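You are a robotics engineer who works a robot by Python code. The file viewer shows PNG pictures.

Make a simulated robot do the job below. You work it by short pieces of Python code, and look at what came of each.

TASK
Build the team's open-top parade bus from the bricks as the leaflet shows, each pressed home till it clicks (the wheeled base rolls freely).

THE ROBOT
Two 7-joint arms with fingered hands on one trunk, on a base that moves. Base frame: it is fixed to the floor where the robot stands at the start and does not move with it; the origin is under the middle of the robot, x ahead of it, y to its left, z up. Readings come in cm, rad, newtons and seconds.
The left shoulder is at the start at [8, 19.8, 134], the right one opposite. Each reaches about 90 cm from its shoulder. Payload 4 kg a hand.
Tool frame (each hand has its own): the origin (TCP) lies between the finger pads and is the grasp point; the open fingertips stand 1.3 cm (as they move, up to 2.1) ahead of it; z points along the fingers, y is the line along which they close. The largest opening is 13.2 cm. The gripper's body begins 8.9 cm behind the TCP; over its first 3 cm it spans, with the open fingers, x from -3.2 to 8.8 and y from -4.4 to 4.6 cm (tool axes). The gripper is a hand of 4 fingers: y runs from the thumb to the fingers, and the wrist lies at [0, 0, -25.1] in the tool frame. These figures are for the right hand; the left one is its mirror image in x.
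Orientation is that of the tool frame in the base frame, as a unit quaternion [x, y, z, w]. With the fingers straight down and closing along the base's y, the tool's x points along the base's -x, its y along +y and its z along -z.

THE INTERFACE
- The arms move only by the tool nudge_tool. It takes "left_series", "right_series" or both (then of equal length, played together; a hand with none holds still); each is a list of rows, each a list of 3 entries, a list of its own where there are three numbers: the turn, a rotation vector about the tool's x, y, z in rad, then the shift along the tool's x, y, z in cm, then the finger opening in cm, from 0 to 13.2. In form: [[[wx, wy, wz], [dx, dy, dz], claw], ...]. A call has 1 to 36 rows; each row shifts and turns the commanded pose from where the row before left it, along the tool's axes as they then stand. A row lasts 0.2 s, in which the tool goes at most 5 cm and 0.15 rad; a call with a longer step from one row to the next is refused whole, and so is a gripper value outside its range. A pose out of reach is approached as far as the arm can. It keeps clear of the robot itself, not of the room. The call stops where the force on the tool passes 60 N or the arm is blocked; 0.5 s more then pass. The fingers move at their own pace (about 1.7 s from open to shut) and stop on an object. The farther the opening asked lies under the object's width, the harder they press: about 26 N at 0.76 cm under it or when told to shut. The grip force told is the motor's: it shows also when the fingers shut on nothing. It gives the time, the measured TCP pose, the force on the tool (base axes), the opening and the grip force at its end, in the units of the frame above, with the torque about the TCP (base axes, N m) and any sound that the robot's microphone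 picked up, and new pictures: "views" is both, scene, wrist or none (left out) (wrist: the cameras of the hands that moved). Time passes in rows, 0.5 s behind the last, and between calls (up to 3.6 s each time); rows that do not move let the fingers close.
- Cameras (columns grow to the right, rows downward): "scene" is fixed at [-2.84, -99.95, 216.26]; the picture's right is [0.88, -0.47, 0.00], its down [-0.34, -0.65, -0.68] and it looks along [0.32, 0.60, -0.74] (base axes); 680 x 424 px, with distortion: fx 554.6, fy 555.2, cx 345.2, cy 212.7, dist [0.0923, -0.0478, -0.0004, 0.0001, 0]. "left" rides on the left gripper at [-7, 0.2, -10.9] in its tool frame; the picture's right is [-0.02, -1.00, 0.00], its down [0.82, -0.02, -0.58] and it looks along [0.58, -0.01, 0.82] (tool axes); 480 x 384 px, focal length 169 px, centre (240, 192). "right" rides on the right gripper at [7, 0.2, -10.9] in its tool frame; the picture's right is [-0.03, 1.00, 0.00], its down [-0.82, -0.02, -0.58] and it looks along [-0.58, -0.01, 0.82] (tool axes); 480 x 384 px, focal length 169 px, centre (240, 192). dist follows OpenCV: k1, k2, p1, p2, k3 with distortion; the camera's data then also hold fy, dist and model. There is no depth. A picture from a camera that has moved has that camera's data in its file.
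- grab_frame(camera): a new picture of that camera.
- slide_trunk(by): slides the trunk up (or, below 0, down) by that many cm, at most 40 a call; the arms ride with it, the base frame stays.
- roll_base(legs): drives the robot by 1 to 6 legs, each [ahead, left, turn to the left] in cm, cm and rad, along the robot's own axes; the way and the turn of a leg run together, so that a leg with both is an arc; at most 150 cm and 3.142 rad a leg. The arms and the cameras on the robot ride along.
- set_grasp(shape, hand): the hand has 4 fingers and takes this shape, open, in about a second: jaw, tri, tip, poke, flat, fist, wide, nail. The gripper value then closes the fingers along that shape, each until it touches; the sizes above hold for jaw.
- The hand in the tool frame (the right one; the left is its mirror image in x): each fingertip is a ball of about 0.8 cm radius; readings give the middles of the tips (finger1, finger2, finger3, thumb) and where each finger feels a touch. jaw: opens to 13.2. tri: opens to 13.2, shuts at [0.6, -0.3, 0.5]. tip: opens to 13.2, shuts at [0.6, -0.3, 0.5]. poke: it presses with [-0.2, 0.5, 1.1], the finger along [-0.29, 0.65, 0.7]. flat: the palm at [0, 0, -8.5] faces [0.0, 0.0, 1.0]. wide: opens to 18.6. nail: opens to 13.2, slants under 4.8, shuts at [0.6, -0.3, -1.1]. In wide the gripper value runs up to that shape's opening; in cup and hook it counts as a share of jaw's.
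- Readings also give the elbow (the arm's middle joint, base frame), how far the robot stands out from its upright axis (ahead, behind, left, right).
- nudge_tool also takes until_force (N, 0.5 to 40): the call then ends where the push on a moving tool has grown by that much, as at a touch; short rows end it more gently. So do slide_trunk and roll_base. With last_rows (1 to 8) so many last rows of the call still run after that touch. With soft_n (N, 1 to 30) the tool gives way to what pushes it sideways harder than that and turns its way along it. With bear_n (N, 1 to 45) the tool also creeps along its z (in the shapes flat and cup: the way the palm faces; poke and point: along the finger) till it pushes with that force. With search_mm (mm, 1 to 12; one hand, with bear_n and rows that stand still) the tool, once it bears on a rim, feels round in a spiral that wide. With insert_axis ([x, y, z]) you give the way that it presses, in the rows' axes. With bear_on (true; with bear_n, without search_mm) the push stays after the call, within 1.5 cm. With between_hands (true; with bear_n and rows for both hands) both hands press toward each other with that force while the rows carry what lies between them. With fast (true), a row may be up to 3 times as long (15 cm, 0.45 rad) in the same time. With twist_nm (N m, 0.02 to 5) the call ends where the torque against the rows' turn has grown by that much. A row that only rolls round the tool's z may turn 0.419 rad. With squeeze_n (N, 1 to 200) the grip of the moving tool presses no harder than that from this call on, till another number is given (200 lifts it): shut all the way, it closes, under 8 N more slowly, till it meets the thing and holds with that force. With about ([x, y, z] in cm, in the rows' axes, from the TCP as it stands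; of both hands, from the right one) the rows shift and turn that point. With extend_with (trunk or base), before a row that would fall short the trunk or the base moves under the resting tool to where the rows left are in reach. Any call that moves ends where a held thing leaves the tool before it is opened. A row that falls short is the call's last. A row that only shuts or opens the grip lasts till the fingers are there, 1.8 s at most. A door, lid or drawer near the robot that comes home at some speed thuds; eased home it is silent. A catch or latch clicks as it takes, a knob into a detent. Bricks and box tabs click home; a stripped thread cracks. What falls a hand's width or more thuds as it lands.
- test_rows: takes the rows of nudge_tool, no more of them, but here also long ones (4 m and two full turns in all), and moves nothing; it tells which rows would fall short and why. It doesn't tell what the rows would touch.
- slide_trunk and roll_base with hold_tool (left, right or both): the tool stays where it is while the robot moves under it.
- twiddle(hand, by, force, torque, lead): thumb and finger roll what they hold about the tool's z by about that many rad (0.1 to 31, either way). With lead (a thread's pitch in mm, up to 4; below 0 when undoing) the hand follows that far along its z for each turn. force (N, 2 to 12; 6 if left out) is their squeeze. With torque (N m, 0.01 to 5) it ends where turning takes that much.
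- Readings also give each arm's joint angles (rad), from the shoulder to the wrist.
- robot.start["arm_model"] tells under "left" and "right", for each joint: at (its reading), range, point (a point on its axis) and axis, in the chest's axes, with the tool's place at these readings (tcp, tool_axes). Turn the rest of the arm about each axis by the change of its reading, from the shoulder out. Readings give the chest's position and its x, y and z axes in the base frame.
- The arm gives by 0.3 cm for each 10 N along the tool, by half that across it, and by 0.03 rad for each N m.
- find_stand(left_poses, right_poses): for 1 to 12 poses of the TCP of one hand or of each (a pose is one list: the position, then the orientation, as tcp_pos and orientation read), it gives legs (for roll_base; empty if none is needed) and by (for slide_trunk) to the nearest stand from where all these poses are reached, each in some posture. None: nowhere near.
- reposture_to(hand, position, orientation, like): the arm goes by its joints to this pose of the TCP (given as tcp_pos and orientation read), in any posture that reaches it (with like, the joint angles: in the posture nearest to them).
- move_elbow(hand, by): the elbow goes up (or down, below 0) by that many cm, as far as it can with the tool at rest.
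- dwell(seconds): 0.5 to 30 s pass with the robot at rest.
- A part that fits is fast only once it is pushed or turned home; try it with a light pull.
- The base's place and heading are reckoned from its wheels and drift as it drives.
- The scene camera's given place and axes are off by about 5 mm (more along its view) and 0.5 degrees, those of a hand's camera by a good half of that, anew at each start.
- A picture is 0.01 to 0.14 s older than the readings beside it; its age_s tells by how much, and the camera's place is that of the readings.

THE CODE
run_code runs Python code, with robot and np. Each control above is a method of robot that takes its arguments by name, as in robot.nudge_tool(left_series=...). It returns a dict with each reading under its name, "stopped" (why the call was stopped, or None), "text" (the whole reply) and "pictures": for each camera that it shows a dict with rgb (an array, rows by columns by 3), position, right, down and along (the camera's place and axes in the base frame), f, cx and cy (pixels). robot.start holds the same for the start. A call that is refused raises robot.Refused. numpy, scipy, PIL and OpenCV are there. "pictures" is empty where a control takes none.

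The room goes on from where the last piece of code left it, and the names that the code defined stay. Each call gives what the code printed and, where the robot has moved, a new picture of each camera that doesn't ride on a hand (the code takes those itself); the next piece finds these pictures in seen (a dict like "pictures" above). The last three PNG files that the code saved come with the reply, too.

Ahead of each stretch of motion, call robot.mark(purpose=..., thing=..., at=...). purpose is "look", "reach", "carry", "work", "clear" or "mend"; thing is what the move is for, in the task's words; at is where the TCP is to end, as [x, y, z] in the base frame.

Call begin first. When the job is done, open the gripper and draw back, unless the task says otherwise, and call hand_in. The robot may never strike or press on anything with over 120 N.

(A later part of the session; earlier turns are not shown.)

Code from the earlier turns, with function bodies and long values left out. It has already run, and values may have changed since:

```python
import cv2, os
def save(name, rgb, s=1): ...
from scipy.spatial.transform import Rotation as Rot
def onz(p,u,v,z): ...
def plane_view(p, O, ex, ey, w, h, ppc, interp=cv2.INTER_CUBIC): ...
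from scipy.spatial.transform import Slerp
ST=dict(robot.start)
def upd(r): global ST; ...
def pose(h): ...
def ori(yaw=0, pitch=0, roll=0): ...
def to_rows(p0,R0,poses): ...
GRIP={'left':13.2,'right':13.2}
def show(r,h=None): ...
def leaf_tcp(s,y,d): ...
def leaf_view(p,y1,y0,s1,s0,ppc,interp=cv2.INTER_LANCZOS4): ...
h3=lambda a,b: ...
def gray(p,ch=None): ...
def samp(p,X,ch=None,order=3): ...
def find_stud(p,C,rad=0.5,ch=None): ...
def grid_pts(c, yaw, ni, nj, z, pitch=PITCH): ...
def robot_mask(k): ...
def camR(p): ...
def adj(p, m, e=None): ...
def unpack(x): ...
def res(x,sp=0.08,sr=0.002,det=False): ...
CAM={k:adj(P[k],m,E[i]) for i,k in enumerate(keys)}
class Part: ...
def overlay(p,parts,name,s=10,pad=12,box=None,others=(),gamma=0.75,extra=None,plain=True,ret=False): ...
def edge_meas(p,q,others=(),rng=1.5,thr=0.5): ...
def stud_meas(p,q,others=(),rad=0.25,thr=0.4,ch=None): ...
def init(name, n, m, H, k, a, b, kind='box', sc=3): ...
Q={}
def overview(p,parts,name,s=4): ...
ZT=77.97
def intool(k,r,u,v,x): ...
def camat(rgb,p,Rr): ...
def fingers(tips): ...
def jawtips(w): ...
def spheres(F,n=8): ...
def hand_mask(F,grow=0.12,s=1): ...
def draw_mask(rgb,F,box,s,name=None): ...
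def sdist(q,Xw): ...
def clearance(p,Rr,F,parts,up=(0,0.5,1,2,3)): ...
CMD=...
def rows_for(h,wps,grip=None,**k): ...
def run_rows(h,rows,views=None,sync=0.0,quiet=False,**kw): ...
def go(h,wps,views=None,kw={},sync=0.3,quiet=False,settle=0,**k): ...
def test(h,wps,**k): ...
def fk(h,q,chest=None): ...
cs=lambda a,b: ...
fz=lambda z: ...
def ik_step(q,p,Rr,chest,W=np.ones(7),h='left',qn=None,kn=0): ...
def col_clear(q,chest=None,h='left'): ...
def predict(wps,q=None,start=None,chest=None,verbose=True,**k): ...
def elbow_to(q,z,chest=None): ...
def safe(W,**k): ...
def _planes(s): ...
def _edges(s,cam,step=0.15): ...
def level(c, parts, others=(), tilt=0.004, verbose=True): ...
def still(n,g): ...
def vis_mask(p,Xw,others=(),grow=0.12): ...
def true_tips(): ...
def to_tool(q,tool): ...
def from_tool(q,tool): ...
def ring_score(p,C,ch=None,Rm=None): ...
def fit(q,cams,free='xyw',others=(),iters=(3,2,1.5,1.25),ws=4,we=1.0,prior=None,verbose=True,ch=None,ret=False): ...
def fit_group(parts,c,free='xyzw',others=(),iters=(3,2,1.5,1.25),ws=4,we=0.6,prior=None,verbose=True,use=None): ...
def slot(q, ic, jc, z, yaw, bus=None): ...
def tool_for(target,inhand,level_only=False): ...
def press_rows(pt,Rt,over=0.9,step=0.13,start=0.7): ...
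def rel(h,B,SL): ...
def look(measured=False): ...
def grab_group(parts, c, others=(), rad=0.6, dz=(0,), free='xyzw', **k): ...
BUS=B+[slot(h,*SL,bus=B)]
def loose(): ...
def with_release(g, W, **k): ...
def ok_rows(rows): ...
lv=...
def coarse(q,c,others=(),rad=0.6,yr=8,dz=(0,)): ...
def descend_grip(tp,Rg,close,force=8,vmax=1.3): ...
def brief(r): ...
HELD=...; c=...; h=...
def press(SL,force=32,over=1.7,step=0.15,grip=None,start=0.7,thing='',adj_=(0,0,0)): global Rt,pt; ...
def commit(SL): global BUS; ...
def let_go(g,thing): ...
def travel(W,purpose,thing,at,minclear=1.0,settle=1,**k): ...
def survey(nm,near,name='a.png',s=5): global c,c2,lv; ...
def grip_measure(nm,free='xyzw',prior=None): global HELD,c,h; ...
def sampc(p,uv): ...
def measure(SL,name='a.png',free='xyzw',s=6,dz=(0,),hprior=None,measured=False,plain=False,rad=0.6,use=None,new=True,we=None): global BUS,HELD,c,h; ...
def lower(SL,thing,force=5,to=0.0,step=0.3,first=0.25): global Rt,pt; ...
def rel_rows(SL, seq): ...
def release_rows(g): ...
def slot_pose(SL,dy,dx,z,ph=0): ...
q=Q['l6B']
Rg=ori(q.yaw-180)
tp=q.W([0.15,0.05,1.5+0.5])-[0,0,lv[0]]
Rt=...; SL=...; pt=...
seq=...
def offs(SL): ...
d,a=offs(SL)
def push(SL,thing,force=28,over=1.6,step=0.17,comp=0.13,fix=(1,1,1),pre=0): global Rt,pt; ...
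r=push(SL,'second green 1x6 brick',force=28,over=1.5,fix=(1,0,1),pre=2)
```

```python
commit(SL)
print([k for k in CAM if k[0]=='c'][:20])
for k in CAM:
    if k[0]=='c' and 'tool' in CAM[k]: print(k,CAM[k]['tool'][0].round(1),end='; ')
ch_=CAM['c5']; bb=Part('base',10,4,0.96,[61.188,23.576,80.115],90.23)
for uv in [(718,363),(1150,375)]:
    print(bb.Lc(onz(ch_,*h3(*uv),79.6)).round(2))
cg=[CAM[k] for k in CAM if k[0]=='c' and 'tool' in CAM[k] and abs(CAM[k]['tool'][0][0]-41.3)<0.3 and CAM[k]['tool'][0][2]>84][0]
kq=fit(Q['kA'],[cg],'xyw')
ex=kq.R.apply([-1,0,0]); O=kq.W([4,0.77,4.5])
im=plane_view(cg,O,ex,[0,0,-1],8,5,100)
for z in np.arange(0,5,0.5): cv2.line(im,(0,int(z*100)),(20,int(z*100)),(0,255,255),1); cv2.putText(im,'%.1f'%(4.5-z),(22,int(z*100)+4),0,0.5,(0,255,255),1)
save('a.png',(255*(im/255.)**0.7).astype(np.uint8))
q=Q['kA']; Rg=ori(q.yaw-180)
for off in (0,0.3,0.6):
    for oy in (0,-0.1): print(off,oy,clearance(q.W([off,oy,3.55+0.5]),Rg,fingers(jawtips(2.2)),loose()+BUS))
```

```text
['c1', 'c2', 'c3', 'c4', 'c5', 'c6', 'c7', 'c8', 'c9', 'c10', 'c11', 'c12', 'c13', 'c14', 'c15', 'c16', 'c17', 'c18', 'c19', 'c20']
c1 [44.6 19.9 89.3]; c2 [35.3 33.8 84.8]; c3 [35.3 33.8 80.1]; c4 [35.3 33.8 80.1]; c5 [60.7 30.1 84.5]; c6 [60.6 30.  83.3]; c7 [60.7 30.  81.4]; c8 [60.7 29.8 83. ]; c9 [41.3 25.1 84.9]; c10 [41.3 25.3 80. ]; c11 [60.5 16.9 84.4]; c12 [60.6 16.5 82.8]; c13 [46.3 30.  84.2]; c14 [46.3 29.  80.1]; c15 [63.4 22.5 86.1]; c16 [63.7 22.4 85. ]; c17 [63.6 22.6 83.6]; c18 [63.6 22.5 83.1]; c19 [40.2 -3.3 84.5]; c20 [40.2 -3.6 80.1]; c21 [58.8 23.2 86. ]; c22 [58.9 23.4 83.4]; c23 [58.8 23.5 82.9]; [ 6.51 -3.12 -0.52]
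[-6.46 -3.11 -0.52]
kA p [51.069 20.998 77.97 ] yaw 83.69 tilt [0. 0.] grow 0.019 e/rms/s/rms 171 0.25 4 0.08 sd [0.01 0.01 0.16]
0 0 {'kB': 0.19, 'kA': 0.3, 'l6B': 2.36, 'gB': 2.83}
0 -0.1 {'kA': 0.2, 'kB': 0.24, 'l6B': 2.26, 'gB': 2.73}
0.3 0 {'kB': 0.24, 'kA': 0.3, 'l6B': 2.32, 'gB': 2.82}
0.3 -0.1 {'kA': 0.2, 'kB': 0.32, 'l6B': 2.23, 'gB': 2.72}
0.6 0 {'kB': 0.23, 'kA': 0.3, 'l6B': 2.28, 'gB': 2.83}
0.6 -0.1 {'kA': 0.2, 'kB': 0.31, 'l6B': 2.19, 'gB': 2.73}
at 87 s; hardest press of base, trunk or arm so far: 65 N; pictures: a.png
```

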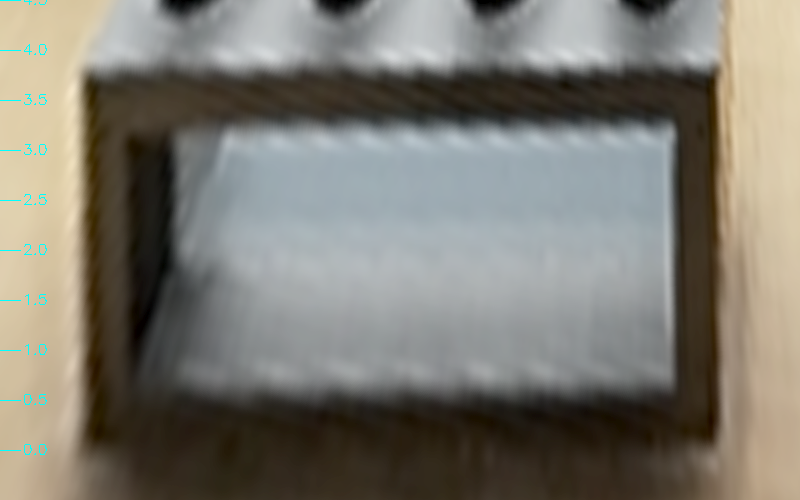

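```python
let_go(2.2,'second green 1x6 brick')
p,Rr=CMD['left']; hov=q.W([0.25,0,7.0])
travel([(p+[0,0,4.6],Rr),(hov+[0.3,0,2.5],Rg),(hov,Rg)],'reach','black window',q.p+[0,0,4],vmax=2.5,blend=2)
survey('kA',['kB','brown','p4'])
q=Q['kA']; Rg=ori(q.yaw-180); tp=q.W([0.25,-0.02,3.55+0.44])-[0,0,lv[0]]
print(clearance(tp,Rg,fingers(ST['left_fingertips']),loose()))
```

```text
pos [58.8, 23.56, 83.02] cmd [58.74 23.44 82.91] F [0.6, 0.6, 2.7] T [0.01, -0.01, -0.02] w 1.95 gf 0.1 heard None stop  col 14.5 []
   touch [[-2.09, 0.98, 0.89], [2.0, 1.06, 0.99], None, None]
q [ 0.03 -0.25  1.32  0.54  0.65 -1.98  0.51] min column clearance 6.5 err 0.000 max dq 0.13
pos [50.89, 21.12, 84.88] cmd [50.95 21.08 84.94] F [0.4, -0.1, 0.8] T [0.03, -0.05, -0.03] w 2.21 gf 0.1 heard None stop  col 6.4 []
level dz -0.146 tilt [-0.0001 -0.0008] sd [0.0628 0.0045 0.0047] studs 7 rms 0.11
kA p [51.031 20.7   77.97 ] yaw 83.92 tilt [0. 0.] grow -0.014 e/rms/s/rms 144 0.17 4 0.16 sd [0.01 0.01 0.19]
   kA shift [ 0.08 -0.12] 0.2;   kB shift [-0.03 -0.27] 0.3;
{'kA': 0.2, 'kB': 0.39, 'brown': 7.35, 'slope': 7.82}
at 90 s; hardest press of base, trunk or arm so far: 65 N; pictures: scene, a.png
```

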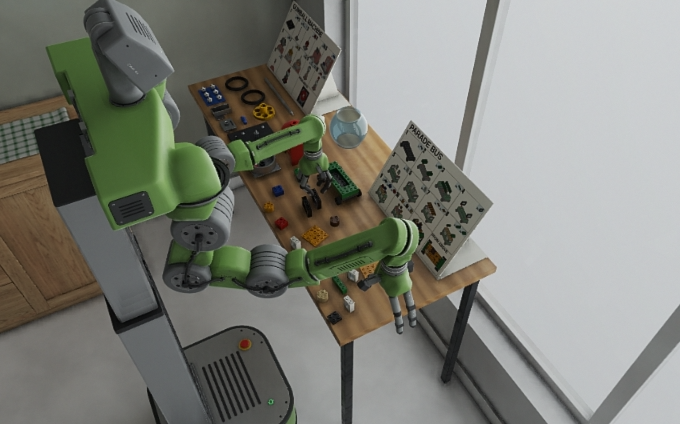

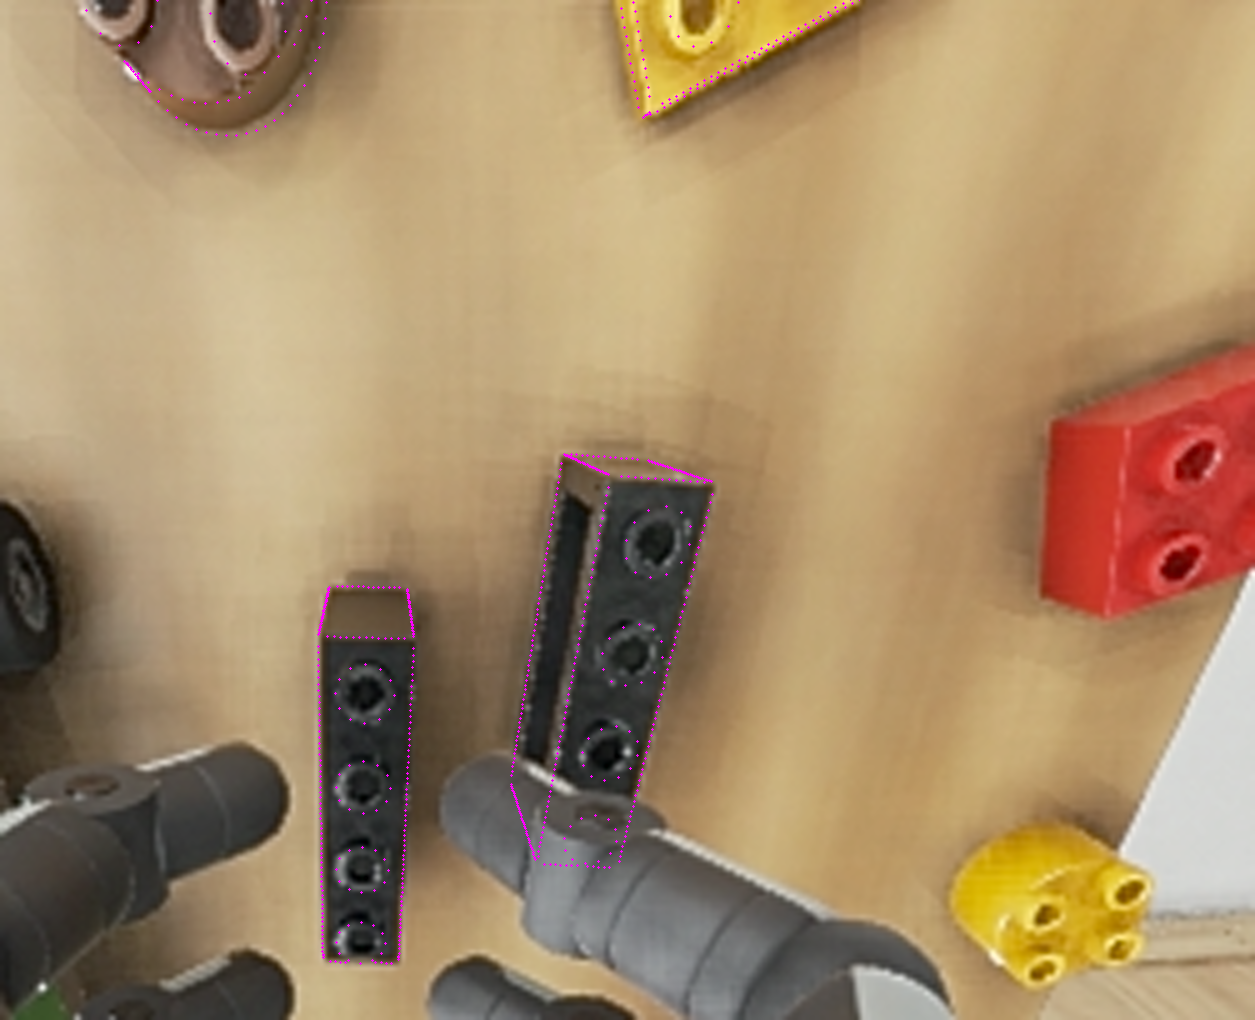

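```python
lv[0]=-0.11
tp=q.W([0.25,0.06,3.55+0.44])-[0,0,lv[0]]
if descend_grip(tp,Rg,0.3,force=5):
    grip_measure('kA'); h6=fit(h,[c],'xyzuvw'); h6=fit(h,[c],'xyzuvw',ws=0)
    overlay(c,[h],'a.png',s=10)
```

```text
pos [50.89, 21.03, 82.16] cmd [51.   20.95 82.07] F [-1.0, -1.0, -0.7] T [0.01, 0.04, -0.01] w 1.42 gf 26.1 heard None stop  col 6.9 []
   touch [[-1.85, 0.7, 0.42], [1.83, 0.68, 0.39], [1.77, -0.89, 0.41], [-1.83, -0.82, 0.39]]
kA p [50.987 20.783 78.087] yaw 83.83 tilt [0. 0.] grow 0.000 e/rms/s/rms 101 0.23 4 0.25 sd [0.01 0.03 0.04 0.26]
   in hand [-0.17  0.01  3.98] expected z 3.99
kA p [50.923 20.81  78.079] yaw 84.22 tilt [ 1.   -0.33] grow 0.003 e/rms/s/rms 104 0.21 4 0.2 sd [0.03 0.03 0.04 0.26 0.41 0.27]
kA p [50.941 20.786 78.156] yaw 84.21 tilt [ 0.43 -0.2 ] grow 0.002 e/rms/s/rms 104 0.21 0 0 sd [0.03 0.05 0.13 0.35 0.48 0.26]
at 93 s; hardest press of base, trunk or arm so far: 65 N; pictures: scene, a.png
```

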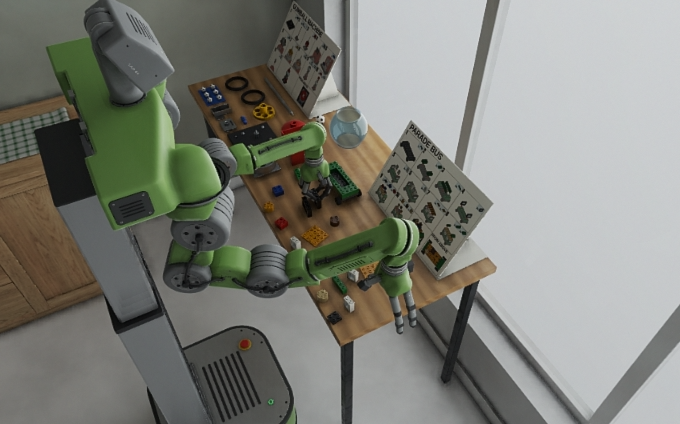

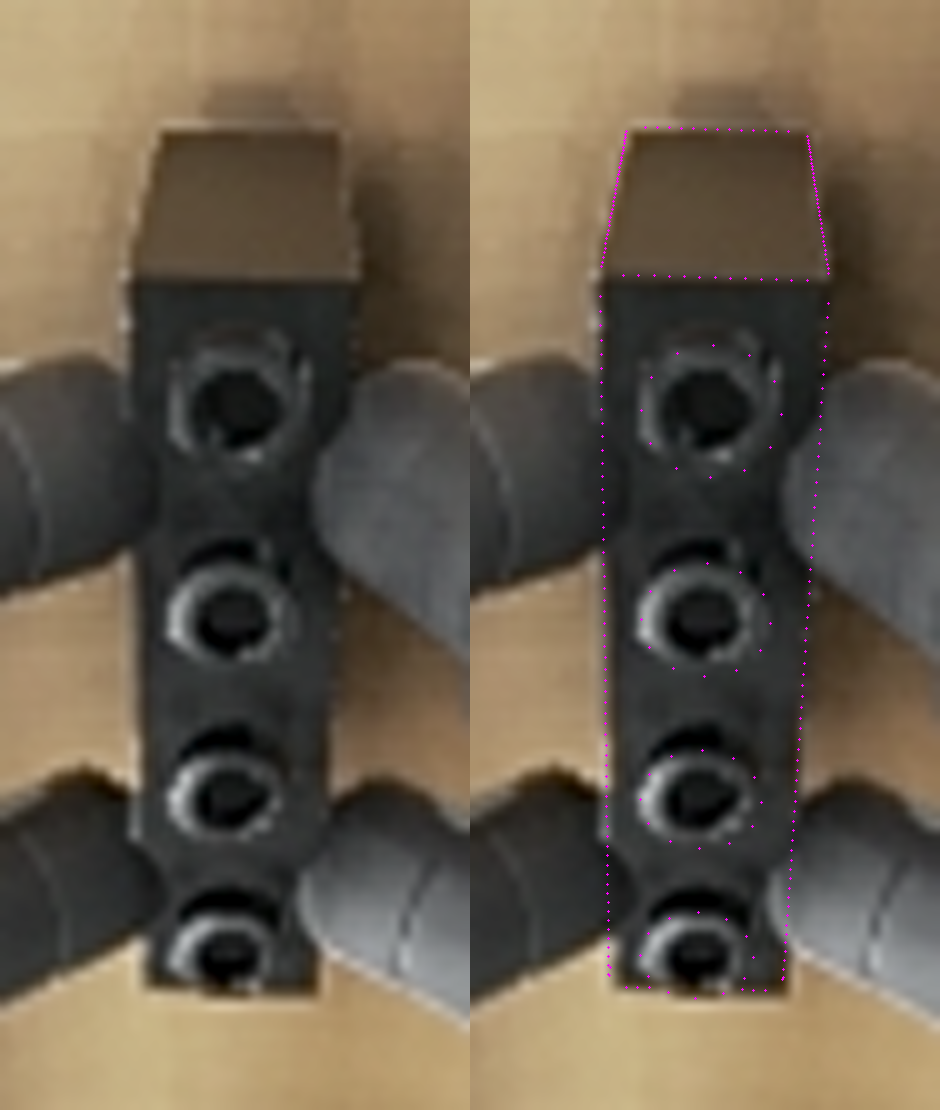

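```python
SL=(0.5,2,1.92,90); pt,Rt=tool_for(slot(HELD,*SL),HELD); p0,R0=CMD['left']; print(pt,Rt.as_euler('zyx',degrees=True))
ph,Rh=slot_pose(SL,0,0,1.15,1.5)
travel([(p0+[0,0,6],R0),(ph+[-4,-3,3],ori(-25)),(ph+[0,0,2.5],Rh),(ph,Rh)],'carry','black window',pt,vmax=3,blend=1.6)
measure(SL,plain=True,s=5,free='xyzuw',hprior=[1,1,0.1,0.03,1])
```

```text
[60.8722224  30.58645481 87.06004784] [ 178.40399793    0.         -180.        ]
q [ 0.19  0.39  1.    0.13  0.55 -1.83  1.99] min column clearance 6.5 err 0.000 max dq 0.12
pos [60.95, 30.54, 88.02] cmd [60.9  30.5  88.15] F [-0.3, 0.1, -0.3] T [0.0, 0.02, 0.03] w 1.43 gf 25.7 heard None stop  col 17.6 []
   touch [[-1.79, 0.7, 0.37], [1.79, 0.81, 0.4], [1.83, -0.97, 0.37], [-1.81, -0.84, 0.41]]
kA p [61.105 30.538 84.209] yaw -177.94 tilt [ 0.01 -0.4 ] grow -0.005 e/rms/s/rms 106 0.15 4 0.09 sd [0.04 0.04 0.06 0.6  0.19]
   in hand [-0.21 -0.07  3.94] moved [-0.03 -0.08 -0.04]
BUS p [61.08  23.451 80.221] yaw 91.95 tilt [0. 0.] e/rms/s/rms 345 0.4 18 0.14 sd [0.01 0.01 0.02 0.07]
off slot (base axes)  [ 0.27  -0.109  1.108] rot [0.4  0.01 0.11]
at 97 s; hardest press of base, trunk or arm so far: 65 N; pictures: scene, a.png
```

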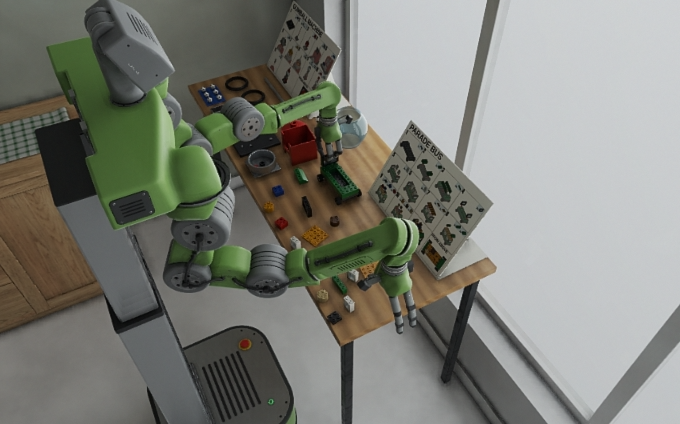

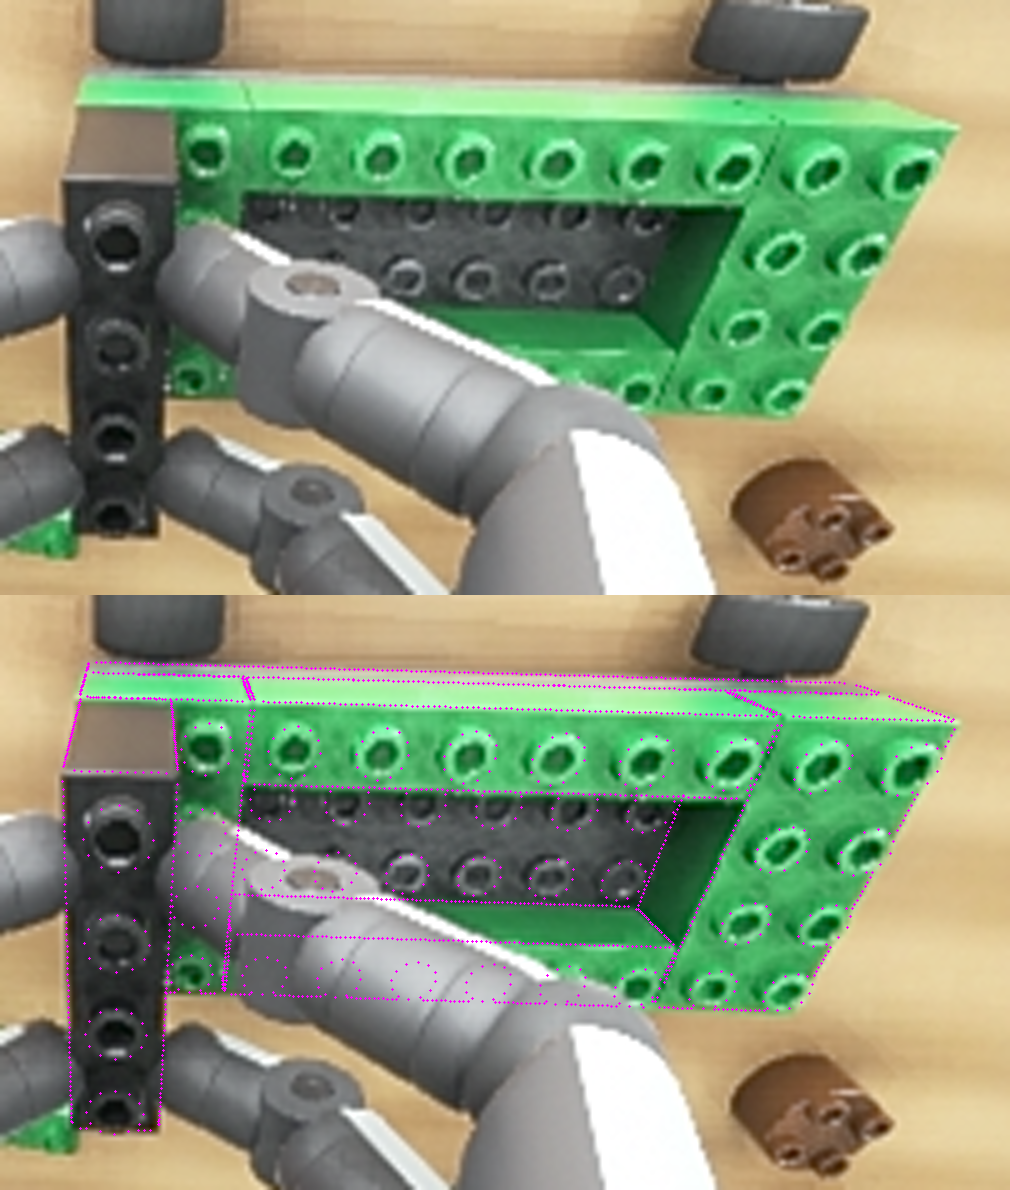

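```python
def near(SL,thing,z=0.45,ph=0,dy=0,dx=0,force=5):
    global pt,Rt
    pt,Rt=slot_pose(SL,dy,dx,0,ph); p0,R0=CMD['left']; sl=Slerp([0,1],Rot.concatenate([R0,Rt])); poses=[]
    n=max(3,int(np.ceil((p0[2]-pt[2]-z)/0.3)))
    nc=min(n,max(1+(np.linalg.norm((pt-p0)[:2])>0.2),int(np.ceil((R0.inv()*Rt).magnitude()/0.05))))
    for i in range(1,n+1):
        s_=min(1,i/nc); p=p0+(pt-p0)*s_; p[2]=p0[2]+(pt[2]+z-p0[2])*i/n; poses.append((p,sl(s_),GRIP['left']))
    r=run_rows('left',to_rows(p0,R0,poses),until_force=force,quiet=True); brief(r); return r
def push(SL,thing,force=28,over=1.6,step=0.17,comp=0.13,fix=(1,1,1),pre=0,ph=0,dy=0,dx=0):
    global pt,Rt
    pt,Rt=slot_pose(SL,dy,dx,0,ph); p0,R0=CMD['left']
    pt=np.array([pt[0] if fix[0] else p0[0],pt[1] if fix[1] else p0[1],pt[2]]); Rt=Rt if fix[2] else R0
    robot.mark(purpose='work',thing=thing,at=list(pt))
    z0=p0[2]-pt[2]; rad=(pt-[8,19.8,0])*[1,1,0]; rad/=np.linalg.norm(rad); poses=[]
    zs=[z0]*pre; z=z0
    if z>0.9:
        n=max(2,int(np.ceil((z-0.7)/0.4))); zs+=list(np.linspace(z,0.7,n+1)[1:]); z=0.7; nc=max(1,n-1)
    else: nc=1
    nc=max(nc,int(np.ceil((R0.inv()*Rt).magnitude()/0.1)))
    zs+=list(np.linspace(z,-over,int(np.ceil((z+over)/step))+1)[1:]); sl=Slerp([0,1],Rot.concatenate([R0,Rt]))
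    for i,z in enumerate(zs):
        s_=min(1,(i+1)/nc); p=p0+(pt-p0)*s_; p[2]=pt[2]+z; p=p-rad*comp*max(0,0.15-z); poses.append((p,sl(s_),GRIP['left']))
    r=run_rows('left',to_rows(p0,R0,poses),until_force=force,quiet=True); print('seat z %.2f'%pt[2],len(zs),'rows',(r['stopped'] or '')[:20]); brief(r); return r
WF=dict(free='xyzuw',hprior=[1,1,0.1,0.02,1])
r=near(SL,'black window',ph=1.2)
measure(SL,name=None,**WF); d,a=offs(SL)
if np.abs(d[:2]).max()<0.25:
    r=push(SL,'black window',force=20,over=0.8,step=0.14,ph=1.2,pre=int(np.abs(d[:2]).max()>0.08))
    measure(SL,measured=True,plain=True,s=5,**WF); B6=fit_group(BUS,c,'xyzuvw',others=[h])
```

```text
pos [60.62, 30.56, 87.64] cmd [60.63 30.55 87.49] F [0.6, 0.8, -0.1] T [-0.03, -0.01, 0.0] w 1.43 gf 25.5 heard None stop  col 17.4 []
   touch [[-1.74, 0.73, 0.39], [1.79, 0.72, 0.39], [1.76, -0.92, 0.45], [-1.79, -0.75, 0.36]]
kA p [60.865 30.617 83.584] yaw -177.88 tilt [ 0.04 -0.8 ] grow -0.003 e/rms/s/rms 105 0.15 4 0.07 sd [0.02 0.04 0.04 0.6  0.22]
   in hand [-0.23 -0.1   3.91] moved [-0.03 -0.03 -0.03]
BUS p [61.045 23.459 80.04 ] yaw 91.85 tilt [0. 0.] e/rms/s/rms 348 0.42 18 0.14 sd [0.01 0.01 0.02 0.07]
off slot (base axes)  [ 0.052 -0.038  0.664] rot [0.8  0.04 0.27]
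seat z 86.83 11 rows 
pos [60.68, 30.43, 86.87] cmd [60.46 30.54 86.03] F [-3.1, 0.7, 15.9] T [-0.07, 0.04, 0.02] w 1.46 gf 25.9 heard click stop  col 17.4 []
   touch [[-1.82, 0.79, 0.36], [1.79, 0.72, 0.38], [1.84, -0.87, 0.31], [-1.78, -0.75, 0.43]]
kA p [60.877 30.507 83.017] yaw -178.23 tilt [-0.3  -0.84] grow -0.004 e/rms/s/rms 107 0.16 4 0.26 sd [0.06 0.04 0.08 0.57 0.23]
   in hand [-0.17 -0.11  3.85] moved [ 0.06 -0.02 -0.06]
BUS p [61.075 23.293 80.087] yaw 91.88 tilt [0. 0.] e/rms/s/rms 338 0.42 17 0.15 sd [0.01 0.01 0.02 0.08]
off slot (base axes)  [0.038 0.017 0.05 ] rot [ 0.84 -0.3  -0.11]
BUS p [61.077 23.305 80.103] yaw 91.91 tilt [-0.26 -0.19] e/rms/s/rms 340 0.37 17 0.25 sd [0.01 0.02 0.03 0.18 0.23 0.07]
at 100 s; hardest press of base, trunk or arm so far: 65 N; pictures: scene, a.png
```

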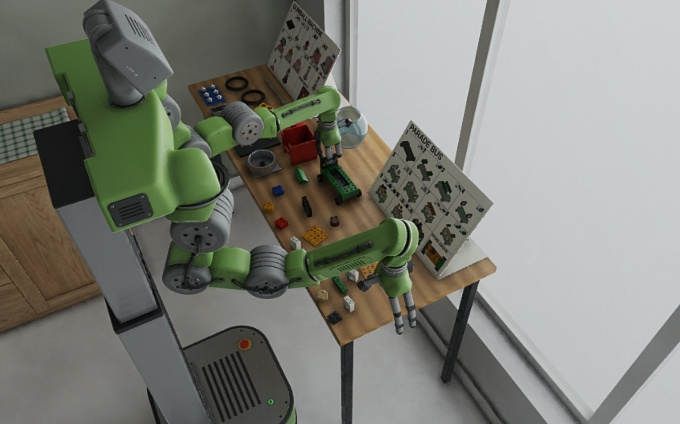

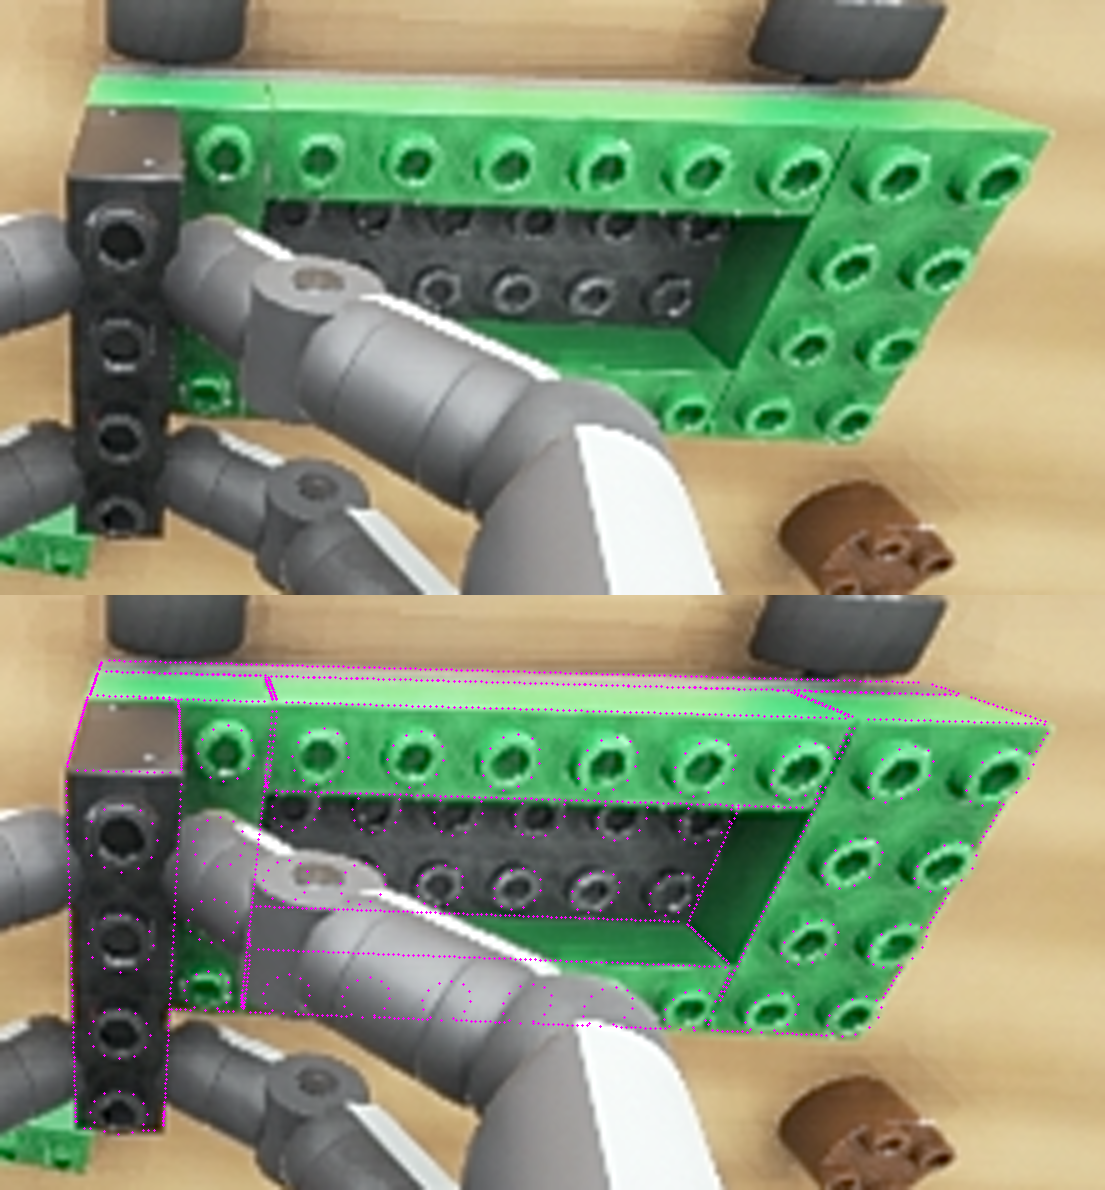

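```python
commit(SL)
let_go(2.4,'black window')
q=Q['kB']; Rg=ori(q.yaw-180); p,Rr=CMD['left']; hov=q.W([0,0,6.6])
travel([(p+[0,0,3.3],Rr),(hov+[1.5,1.5,4],ori(q.yaw-172)),(hov+[0,0,1.8],Rg),(hov,Rg)],'reach','second black window',q.p+[0,0,4],blend=1.6)
survey('kB',['brown','p4','red','wA'],name='b.png',s=3)
q=Q['kB']; Rg=ori(q.yaw-180); tp=q.W([0,0.05,3.55+0.44])-[0,0,lv[0]]
print(clearance(tp,Rg,fingers(ST['left_fingertips']),loose()))
assert abs(lv[0]+0.09)<0.12
if descend_grip(tp,Rg,0.3,force=5):
    grip_measure('kB')
    SL=(9.5,2,1.92,90); pt,Rt=tool_for(slot(HELD,*SL),HELD); p0,R0=CMD['left']
    ph,Rh=slot_pose(SL,0,0,1.15,-1.2)
    travel([(p0+[0,0,5.5],R0),(ph+[-5,0.5,3],ori(-25)),(ph+[0,0,2.5],Rh),(ph,Rh)],'carry','second black window',pt,vmax=3,blend=1.6)
    measure(SL,plain=True,s=5,free='xyzuw',hprior=[1,1,0.1,0.03,1])
```

```text
pos [60.63, 30.46, 86.99] cmd [60.58 30.57 86.89] F [-0.3, 0.7, 0.5] T [-0.03, -0.04, 0.0] w 2.28 gf 0.1 heard None stop  col 17.1 []
q [-0.02 -0.47  1.41  0.71  0.67 -2.02  0.56] min column clearance 2.6 err 0.000 max dq 0.11
pos [46.82, 18.8, 84.76] cmd [46.72 18.83 84.63] F [0.1, 0.3, 0.2] T [-0.01, 0.04, -0.02] w 2.44 gf 0.0 heard None stop  col 2.5 []
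level dz 0.048 tilt [-0.0002  0.007 ] sd [0.0298 0.0028 0.0034] studs 16 rms 0.09
kB p [46.389 18.834 77.97 ] yaw 81.89 tilt [0. 0.] grow -0.013 e/rms/s/rms 149 0.15 4 0.18 sd [0.01 0.01 0.18]
   kB shift [-0.28 -0.01] 0.0;   brown shift [-0.19 -0.1 ] -0.4;   p4 shift [-0.27  0.05] -0.2;   red shift [-0.27 -0.24] -0.2;
{'kB': 0.36, 'red': 5.58, 'p4': 5.68, 'brown': 5.71}
Traceback (most recent call last):
  File "code55", line 9, in <module>
    assert abs(lv[0]+0.09)<0.12
           ^^^^^^^^^^^^^^^^^^^^
AssertionError
at 106 s; hardest press of base, trunk or arm so far: 65 N; pictures: scene, b.png
```

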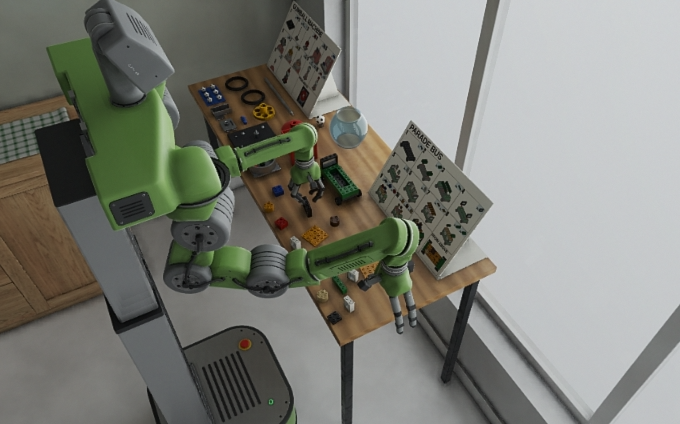

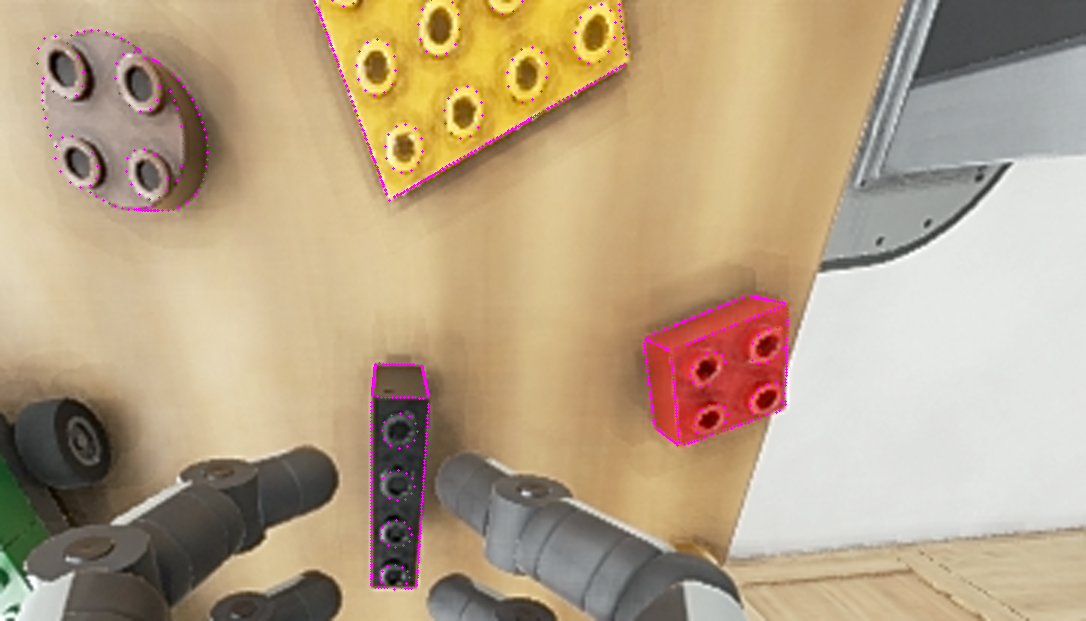

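```python
def target(nm):
    q=Q[nm].copy(); q.p[2]=ZT-lv[0]; return fit(q,[c],'xyw',others=[o for o in loose() if o.name!=nm],we=0.6)
q=target('kB'); Rg=ori(q.yaw-180); tp=q.W([0,0.05,3.55+0.44]); Q['kB'].p[:2]=q.p[:2]
if descend_grip(tp,Rg,0.3,force=5):
    grip_measure('kB')
    SL=(9.5,2,1.92,90); pt,Rt=tool_for(slot(HELD,*SL),HELD); p0,R0=CMD['left']
    ph,Rh=slot_pose(SL,0,0,1.15,-1.2)
    travel([(p0+[0,0,5.5],R0),(ph+[-5,0.5,3],ori(-25)),(ph+[0,0,2.5],Rh),(ph,Rh)],'carry','second black window',pt,vmax=3,blend=1.6)
    measure(SL,plain=True,s=5,free='xyzuw',hprior=[1,1,0.1,0.03,1])
```

```text
kB p [46.496 18.831 77.922] yaw 81.88 tilt [0. 0.] grow -0.014 e/rms/s/rms 148 0.11 4 0.15 sd [0.01 0.01 0.29]
pos [46.39, 18.8, 81.95] cmd [46.45 18.84 81.91] F [0.1, 0.5, 0.7] T [0.01, 0.02, -0.01] w 1.32 gf 26.4 heard None stop  col 2.7 []
   touch [[-1.82, 0.87, 0.52], [1.82, 0.83, 0.42], [1.81, -0.78, 0.42], [-1.84, -0.79, 0.45]]
kB p [46.53  18.951 78.107] yaw 81.52 tilt [0. 0.] grow -0.002 e/rms/s/rms 114 0.29 4 0.23 sd [0.01 0.02 0.04 0.21]
   in hand [0.12 0.07 3.81] expected z 3.99
q [-0.06  0.38  1.03  0.08  0.59 -1.81  2.23] min column clearance 2.4 err 0.000 max dq 0.13
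pos [61.43, 15.93, 88.05] cmd [61.43 16.06 87.96] F [1.1, 0.3, 0.6] T [0.01, -0.01, -0.01] w 1.32 gf 26.2 heard None stop  col 16.0 []
   touch [[-1.83, 0.87, 0.52], [1.78, 0.82, 0.41], [1.79, -0.83, 0.44], [-1.81, -0.81, 0.38]]
kB p [61.393 16.059 84.237] yaw -177.98 tilt [-0.07  1.  ] grow -0.001 e/rms/s/rms 111 0.14 4 0.04 sd [0.03 0.04 0.05 0.59 0.21]
   in hand [0.04 0.08 3.72] moved [-0.08  0.01 -0.08]
BUS p [60.953 23.478 80.21 ] yaw 92.01 tilt [0. 0.] e/rms/s/rms 416 0.37 19 0.24 sd [0.01 0.01 0.02 0.07]
off slot (base axes)  [ 0.187 -0.224  1.147] rot [-1.   -0.07  0.  ]
at 113 s; hardest press of base, trunk or arm so far: 65 N; pictures: scene, a.png
```

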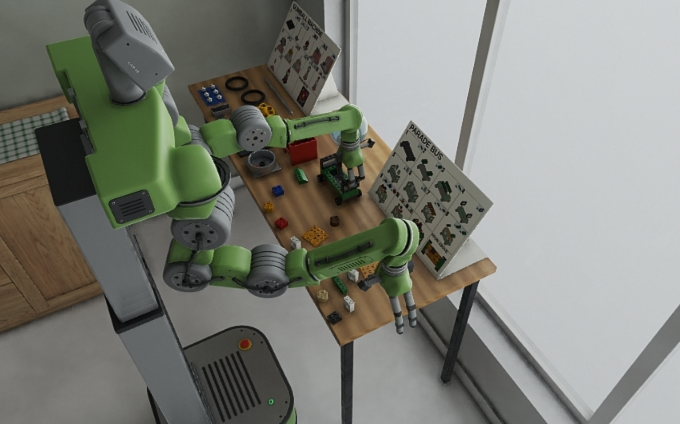

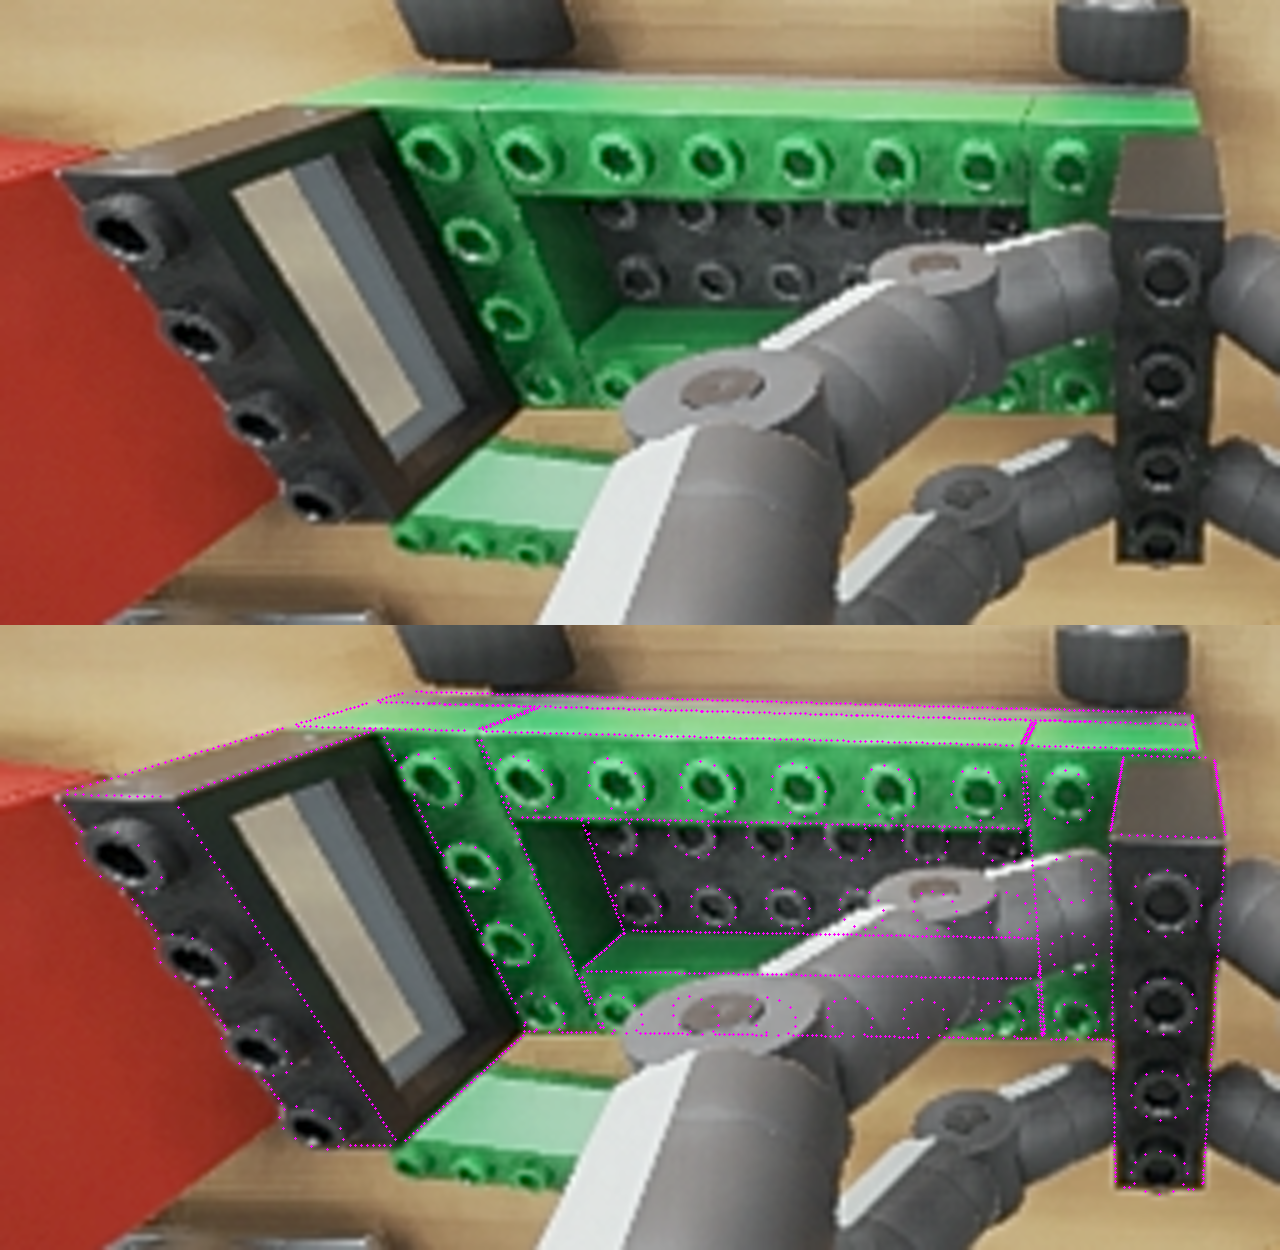

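```python
r=near(SL,'second black window',ph=-1.2,dx=0.03)
measure(SL,name=None,**WF); d,a=offs(SL)
if np.abs(d[:2]).max()<0.25:
    r=push(SL,'second black window',force=20,over=0.8,step=0.14,ph=-1.2,dx=0.03,pre=int(np.abs(d[:2]).max()>0.08))
    measure(SL,measured=True,plain=True,s=5,**WF); B6=fit_group(BUS,c,'xyzuvw',others=[h])
```

```text
pos [61.28, 16.43, 87.34] cmd [61.28 16.3  87.26] F [0.1, 0.8, 0.8] T [0.0, 0.01, 0.02] w 1.32 gf 26.4 heard None stop  col 15.6 []
   touch [[-1.78, 0.85, 0.5], [1.74, 0.8, 0.43], [1.77, -0.82, 0.46], [-1.77, -0.85, 0.33]]
kB p [61.233 16.265 83.537] yaw -177.98 tilt [-0.04  1.44] grow -0.000 e/rms/s/rms 102 0.09 4 0.04 sd [0.03 0.04 0.04 0.55 0.19]
   in hand [0.05 0.06 3.73] moved [ 0.   -0.02  0.  ]
BUS p [61.03  23.392 80.063] yaw 91.96 tilt [0. 0.] e/rms/s/rms 425 0.34 18 0.21 sd [0.01 0.01 0.01 0.06]
off slot (base axes)  [-0.043  0.068  0.594] rot [-1.44 -0.04  0.06]
seat z 86.67 10 rows 
pos [61.44, 16.21, 86.76] cmd [61.23 16.22 85.87] F [-1.7, -0.2, 14.7] T [0.03, 0.01, -0.06] w 1.38 gf 26.3 heard None stop  col 15.7 []
   touch [[-1.84, 0.84, 0.37], [1.79, 0.88, 0.48], [1.79, -0.8, 0.42], [-1.75, -0.85, 0.35]]
kB p [61.366 16.171 83.059] yaw -177.93 tilt [-0.32  1.65] grow -0.003 e/rms/s/rms 106 0.19 4 0.13 sd [0.06 0.04 0.08 0.59 0.21]
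   in hand [0.09 0.03 3.7 ] moved [ 0.05 -0.03 -0.03]
BUS p [61.06  23.401 80.121] yaw 91.93 tilt [0. 0.] e/rms/s/rms 403 0.36 17 0.3 sd [0.01 0.01 0.02 0.07]
off slot (base axes)  [ 0.063 -0.034  0.058] rot [-1.65 -0.32  0.14]
BUS p [61.058 23.407 80.117] yaw 91.84 tilt [-0.19 -0.04] e/rms/s/rms 405 0.32 17 0.36 sd [0.01 0.02 0.03 0.2  0.15 0.08]
at 118 s; hardest press of base, trunk or arm so far: 65 N; pictures: scene, a.png
```

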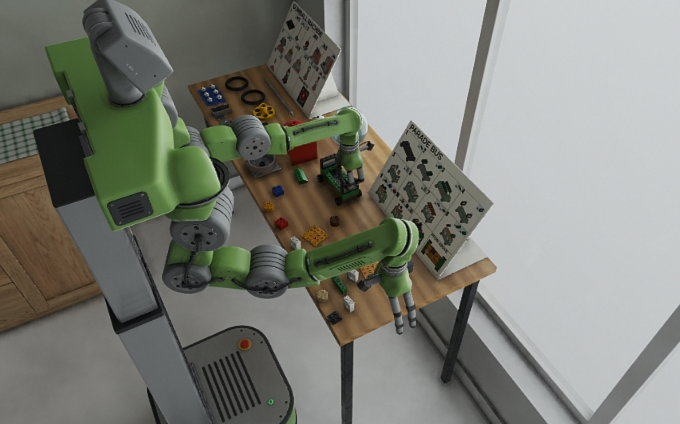

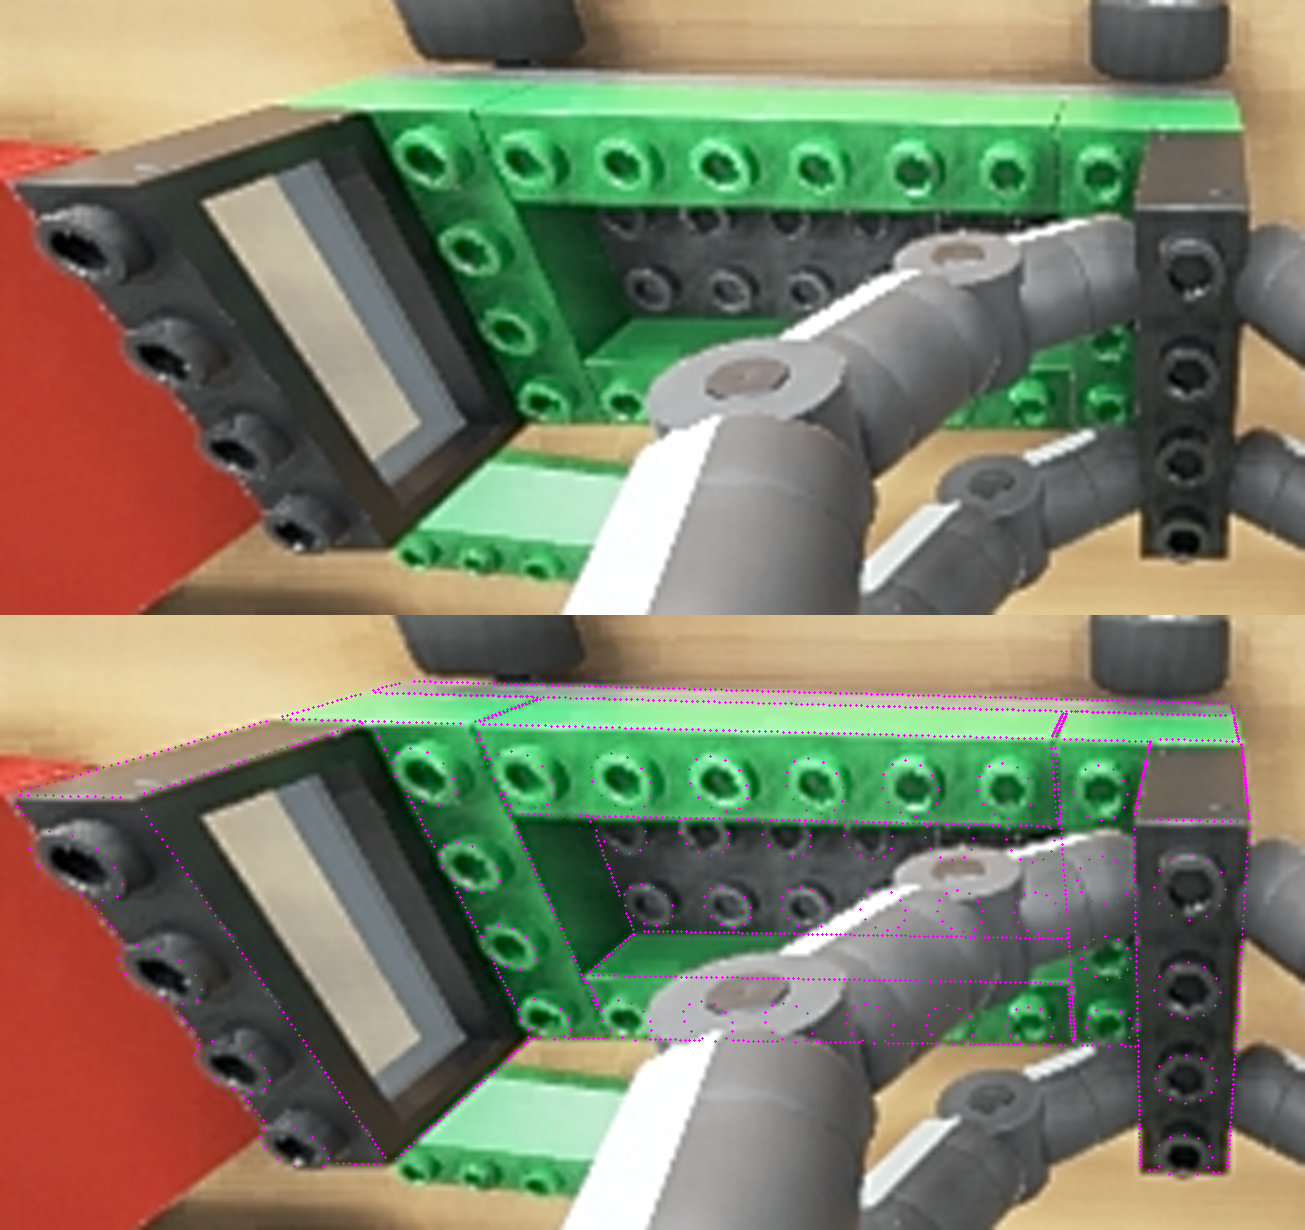

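```python
def more(d,n=3,rot=None,force=None,comp=0.13):
    p0,R0=CMD['left']; rad=(p0-[8,19.8,0])*[1,1,0]; rad/=np.linalg.norm(rad)
    poses=[(p0+(i/n)*(np.array([0,0,-d])-rad*comp*d),(Rot.from_rotvec(np.radians(rot)*i/n) if rot is not None else Rot.identity())*R0,GRIP['left']) for i in range(1,n+1)]
    r=run_rows('left',to_rows(p0,R0,poses),quiet=True,**({} if force is None else dict(until_force=force))); brief(r); return r
r=more(0.3,3,rot=[0.4,0,0])
measure(SL,measured=True,plain=True,s=5,**WF); B6=fit_group(BUS,c,'xyzuvw',others=[h])
```

```text
pos [61.45, 16.17, 86.71] cmd [61.19 16.22 85.57] F [-3.0, 0.2, 19.5] T [0.09, 0.05, 0.02] w 1.39 gf 25.8 heard click stop  col 15.8 []
   touch [[-1.78, 0.79, 0.38], [1.85, 0.77, 0.43], [1.83, -0.8, 0.37], [-1.84, -0.79, 0.4]]
kB p [61.365 16.185 83.039] yaw -177.96 tilt [-0.44  0.61] grow -0.004 e/rms/s/rms 113 0.16 4 0.26 sd [0.06 0.05 0.08 0.68 0.25]
   in hand [0.11 0.07 3.67] moved [ 0.02  0.04 -0.03]
BUS p [61.064 23.417 80.152] yaw 91.87 tilt [0. 0.] e/rms/s/rms 399 0.37 17 0.24 sd [0.01 0.01 0.01 0.07]
off slot (base axes)  [ 0.067 -0.036  0.007] rot [-0.61 -0.43  0.17]
BUS p [61.052 23.452 80.117] yaw 91.72 tilt [-0.13 -0.35] e/rms/s/rms 397 0.34 17 0.26 sd [0.01 0.02 0.02 0.18 0.15 0.08]
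at 118 s; hardest press of base, trunk or arm so far: 65 N; pictures: scene, a.png
```

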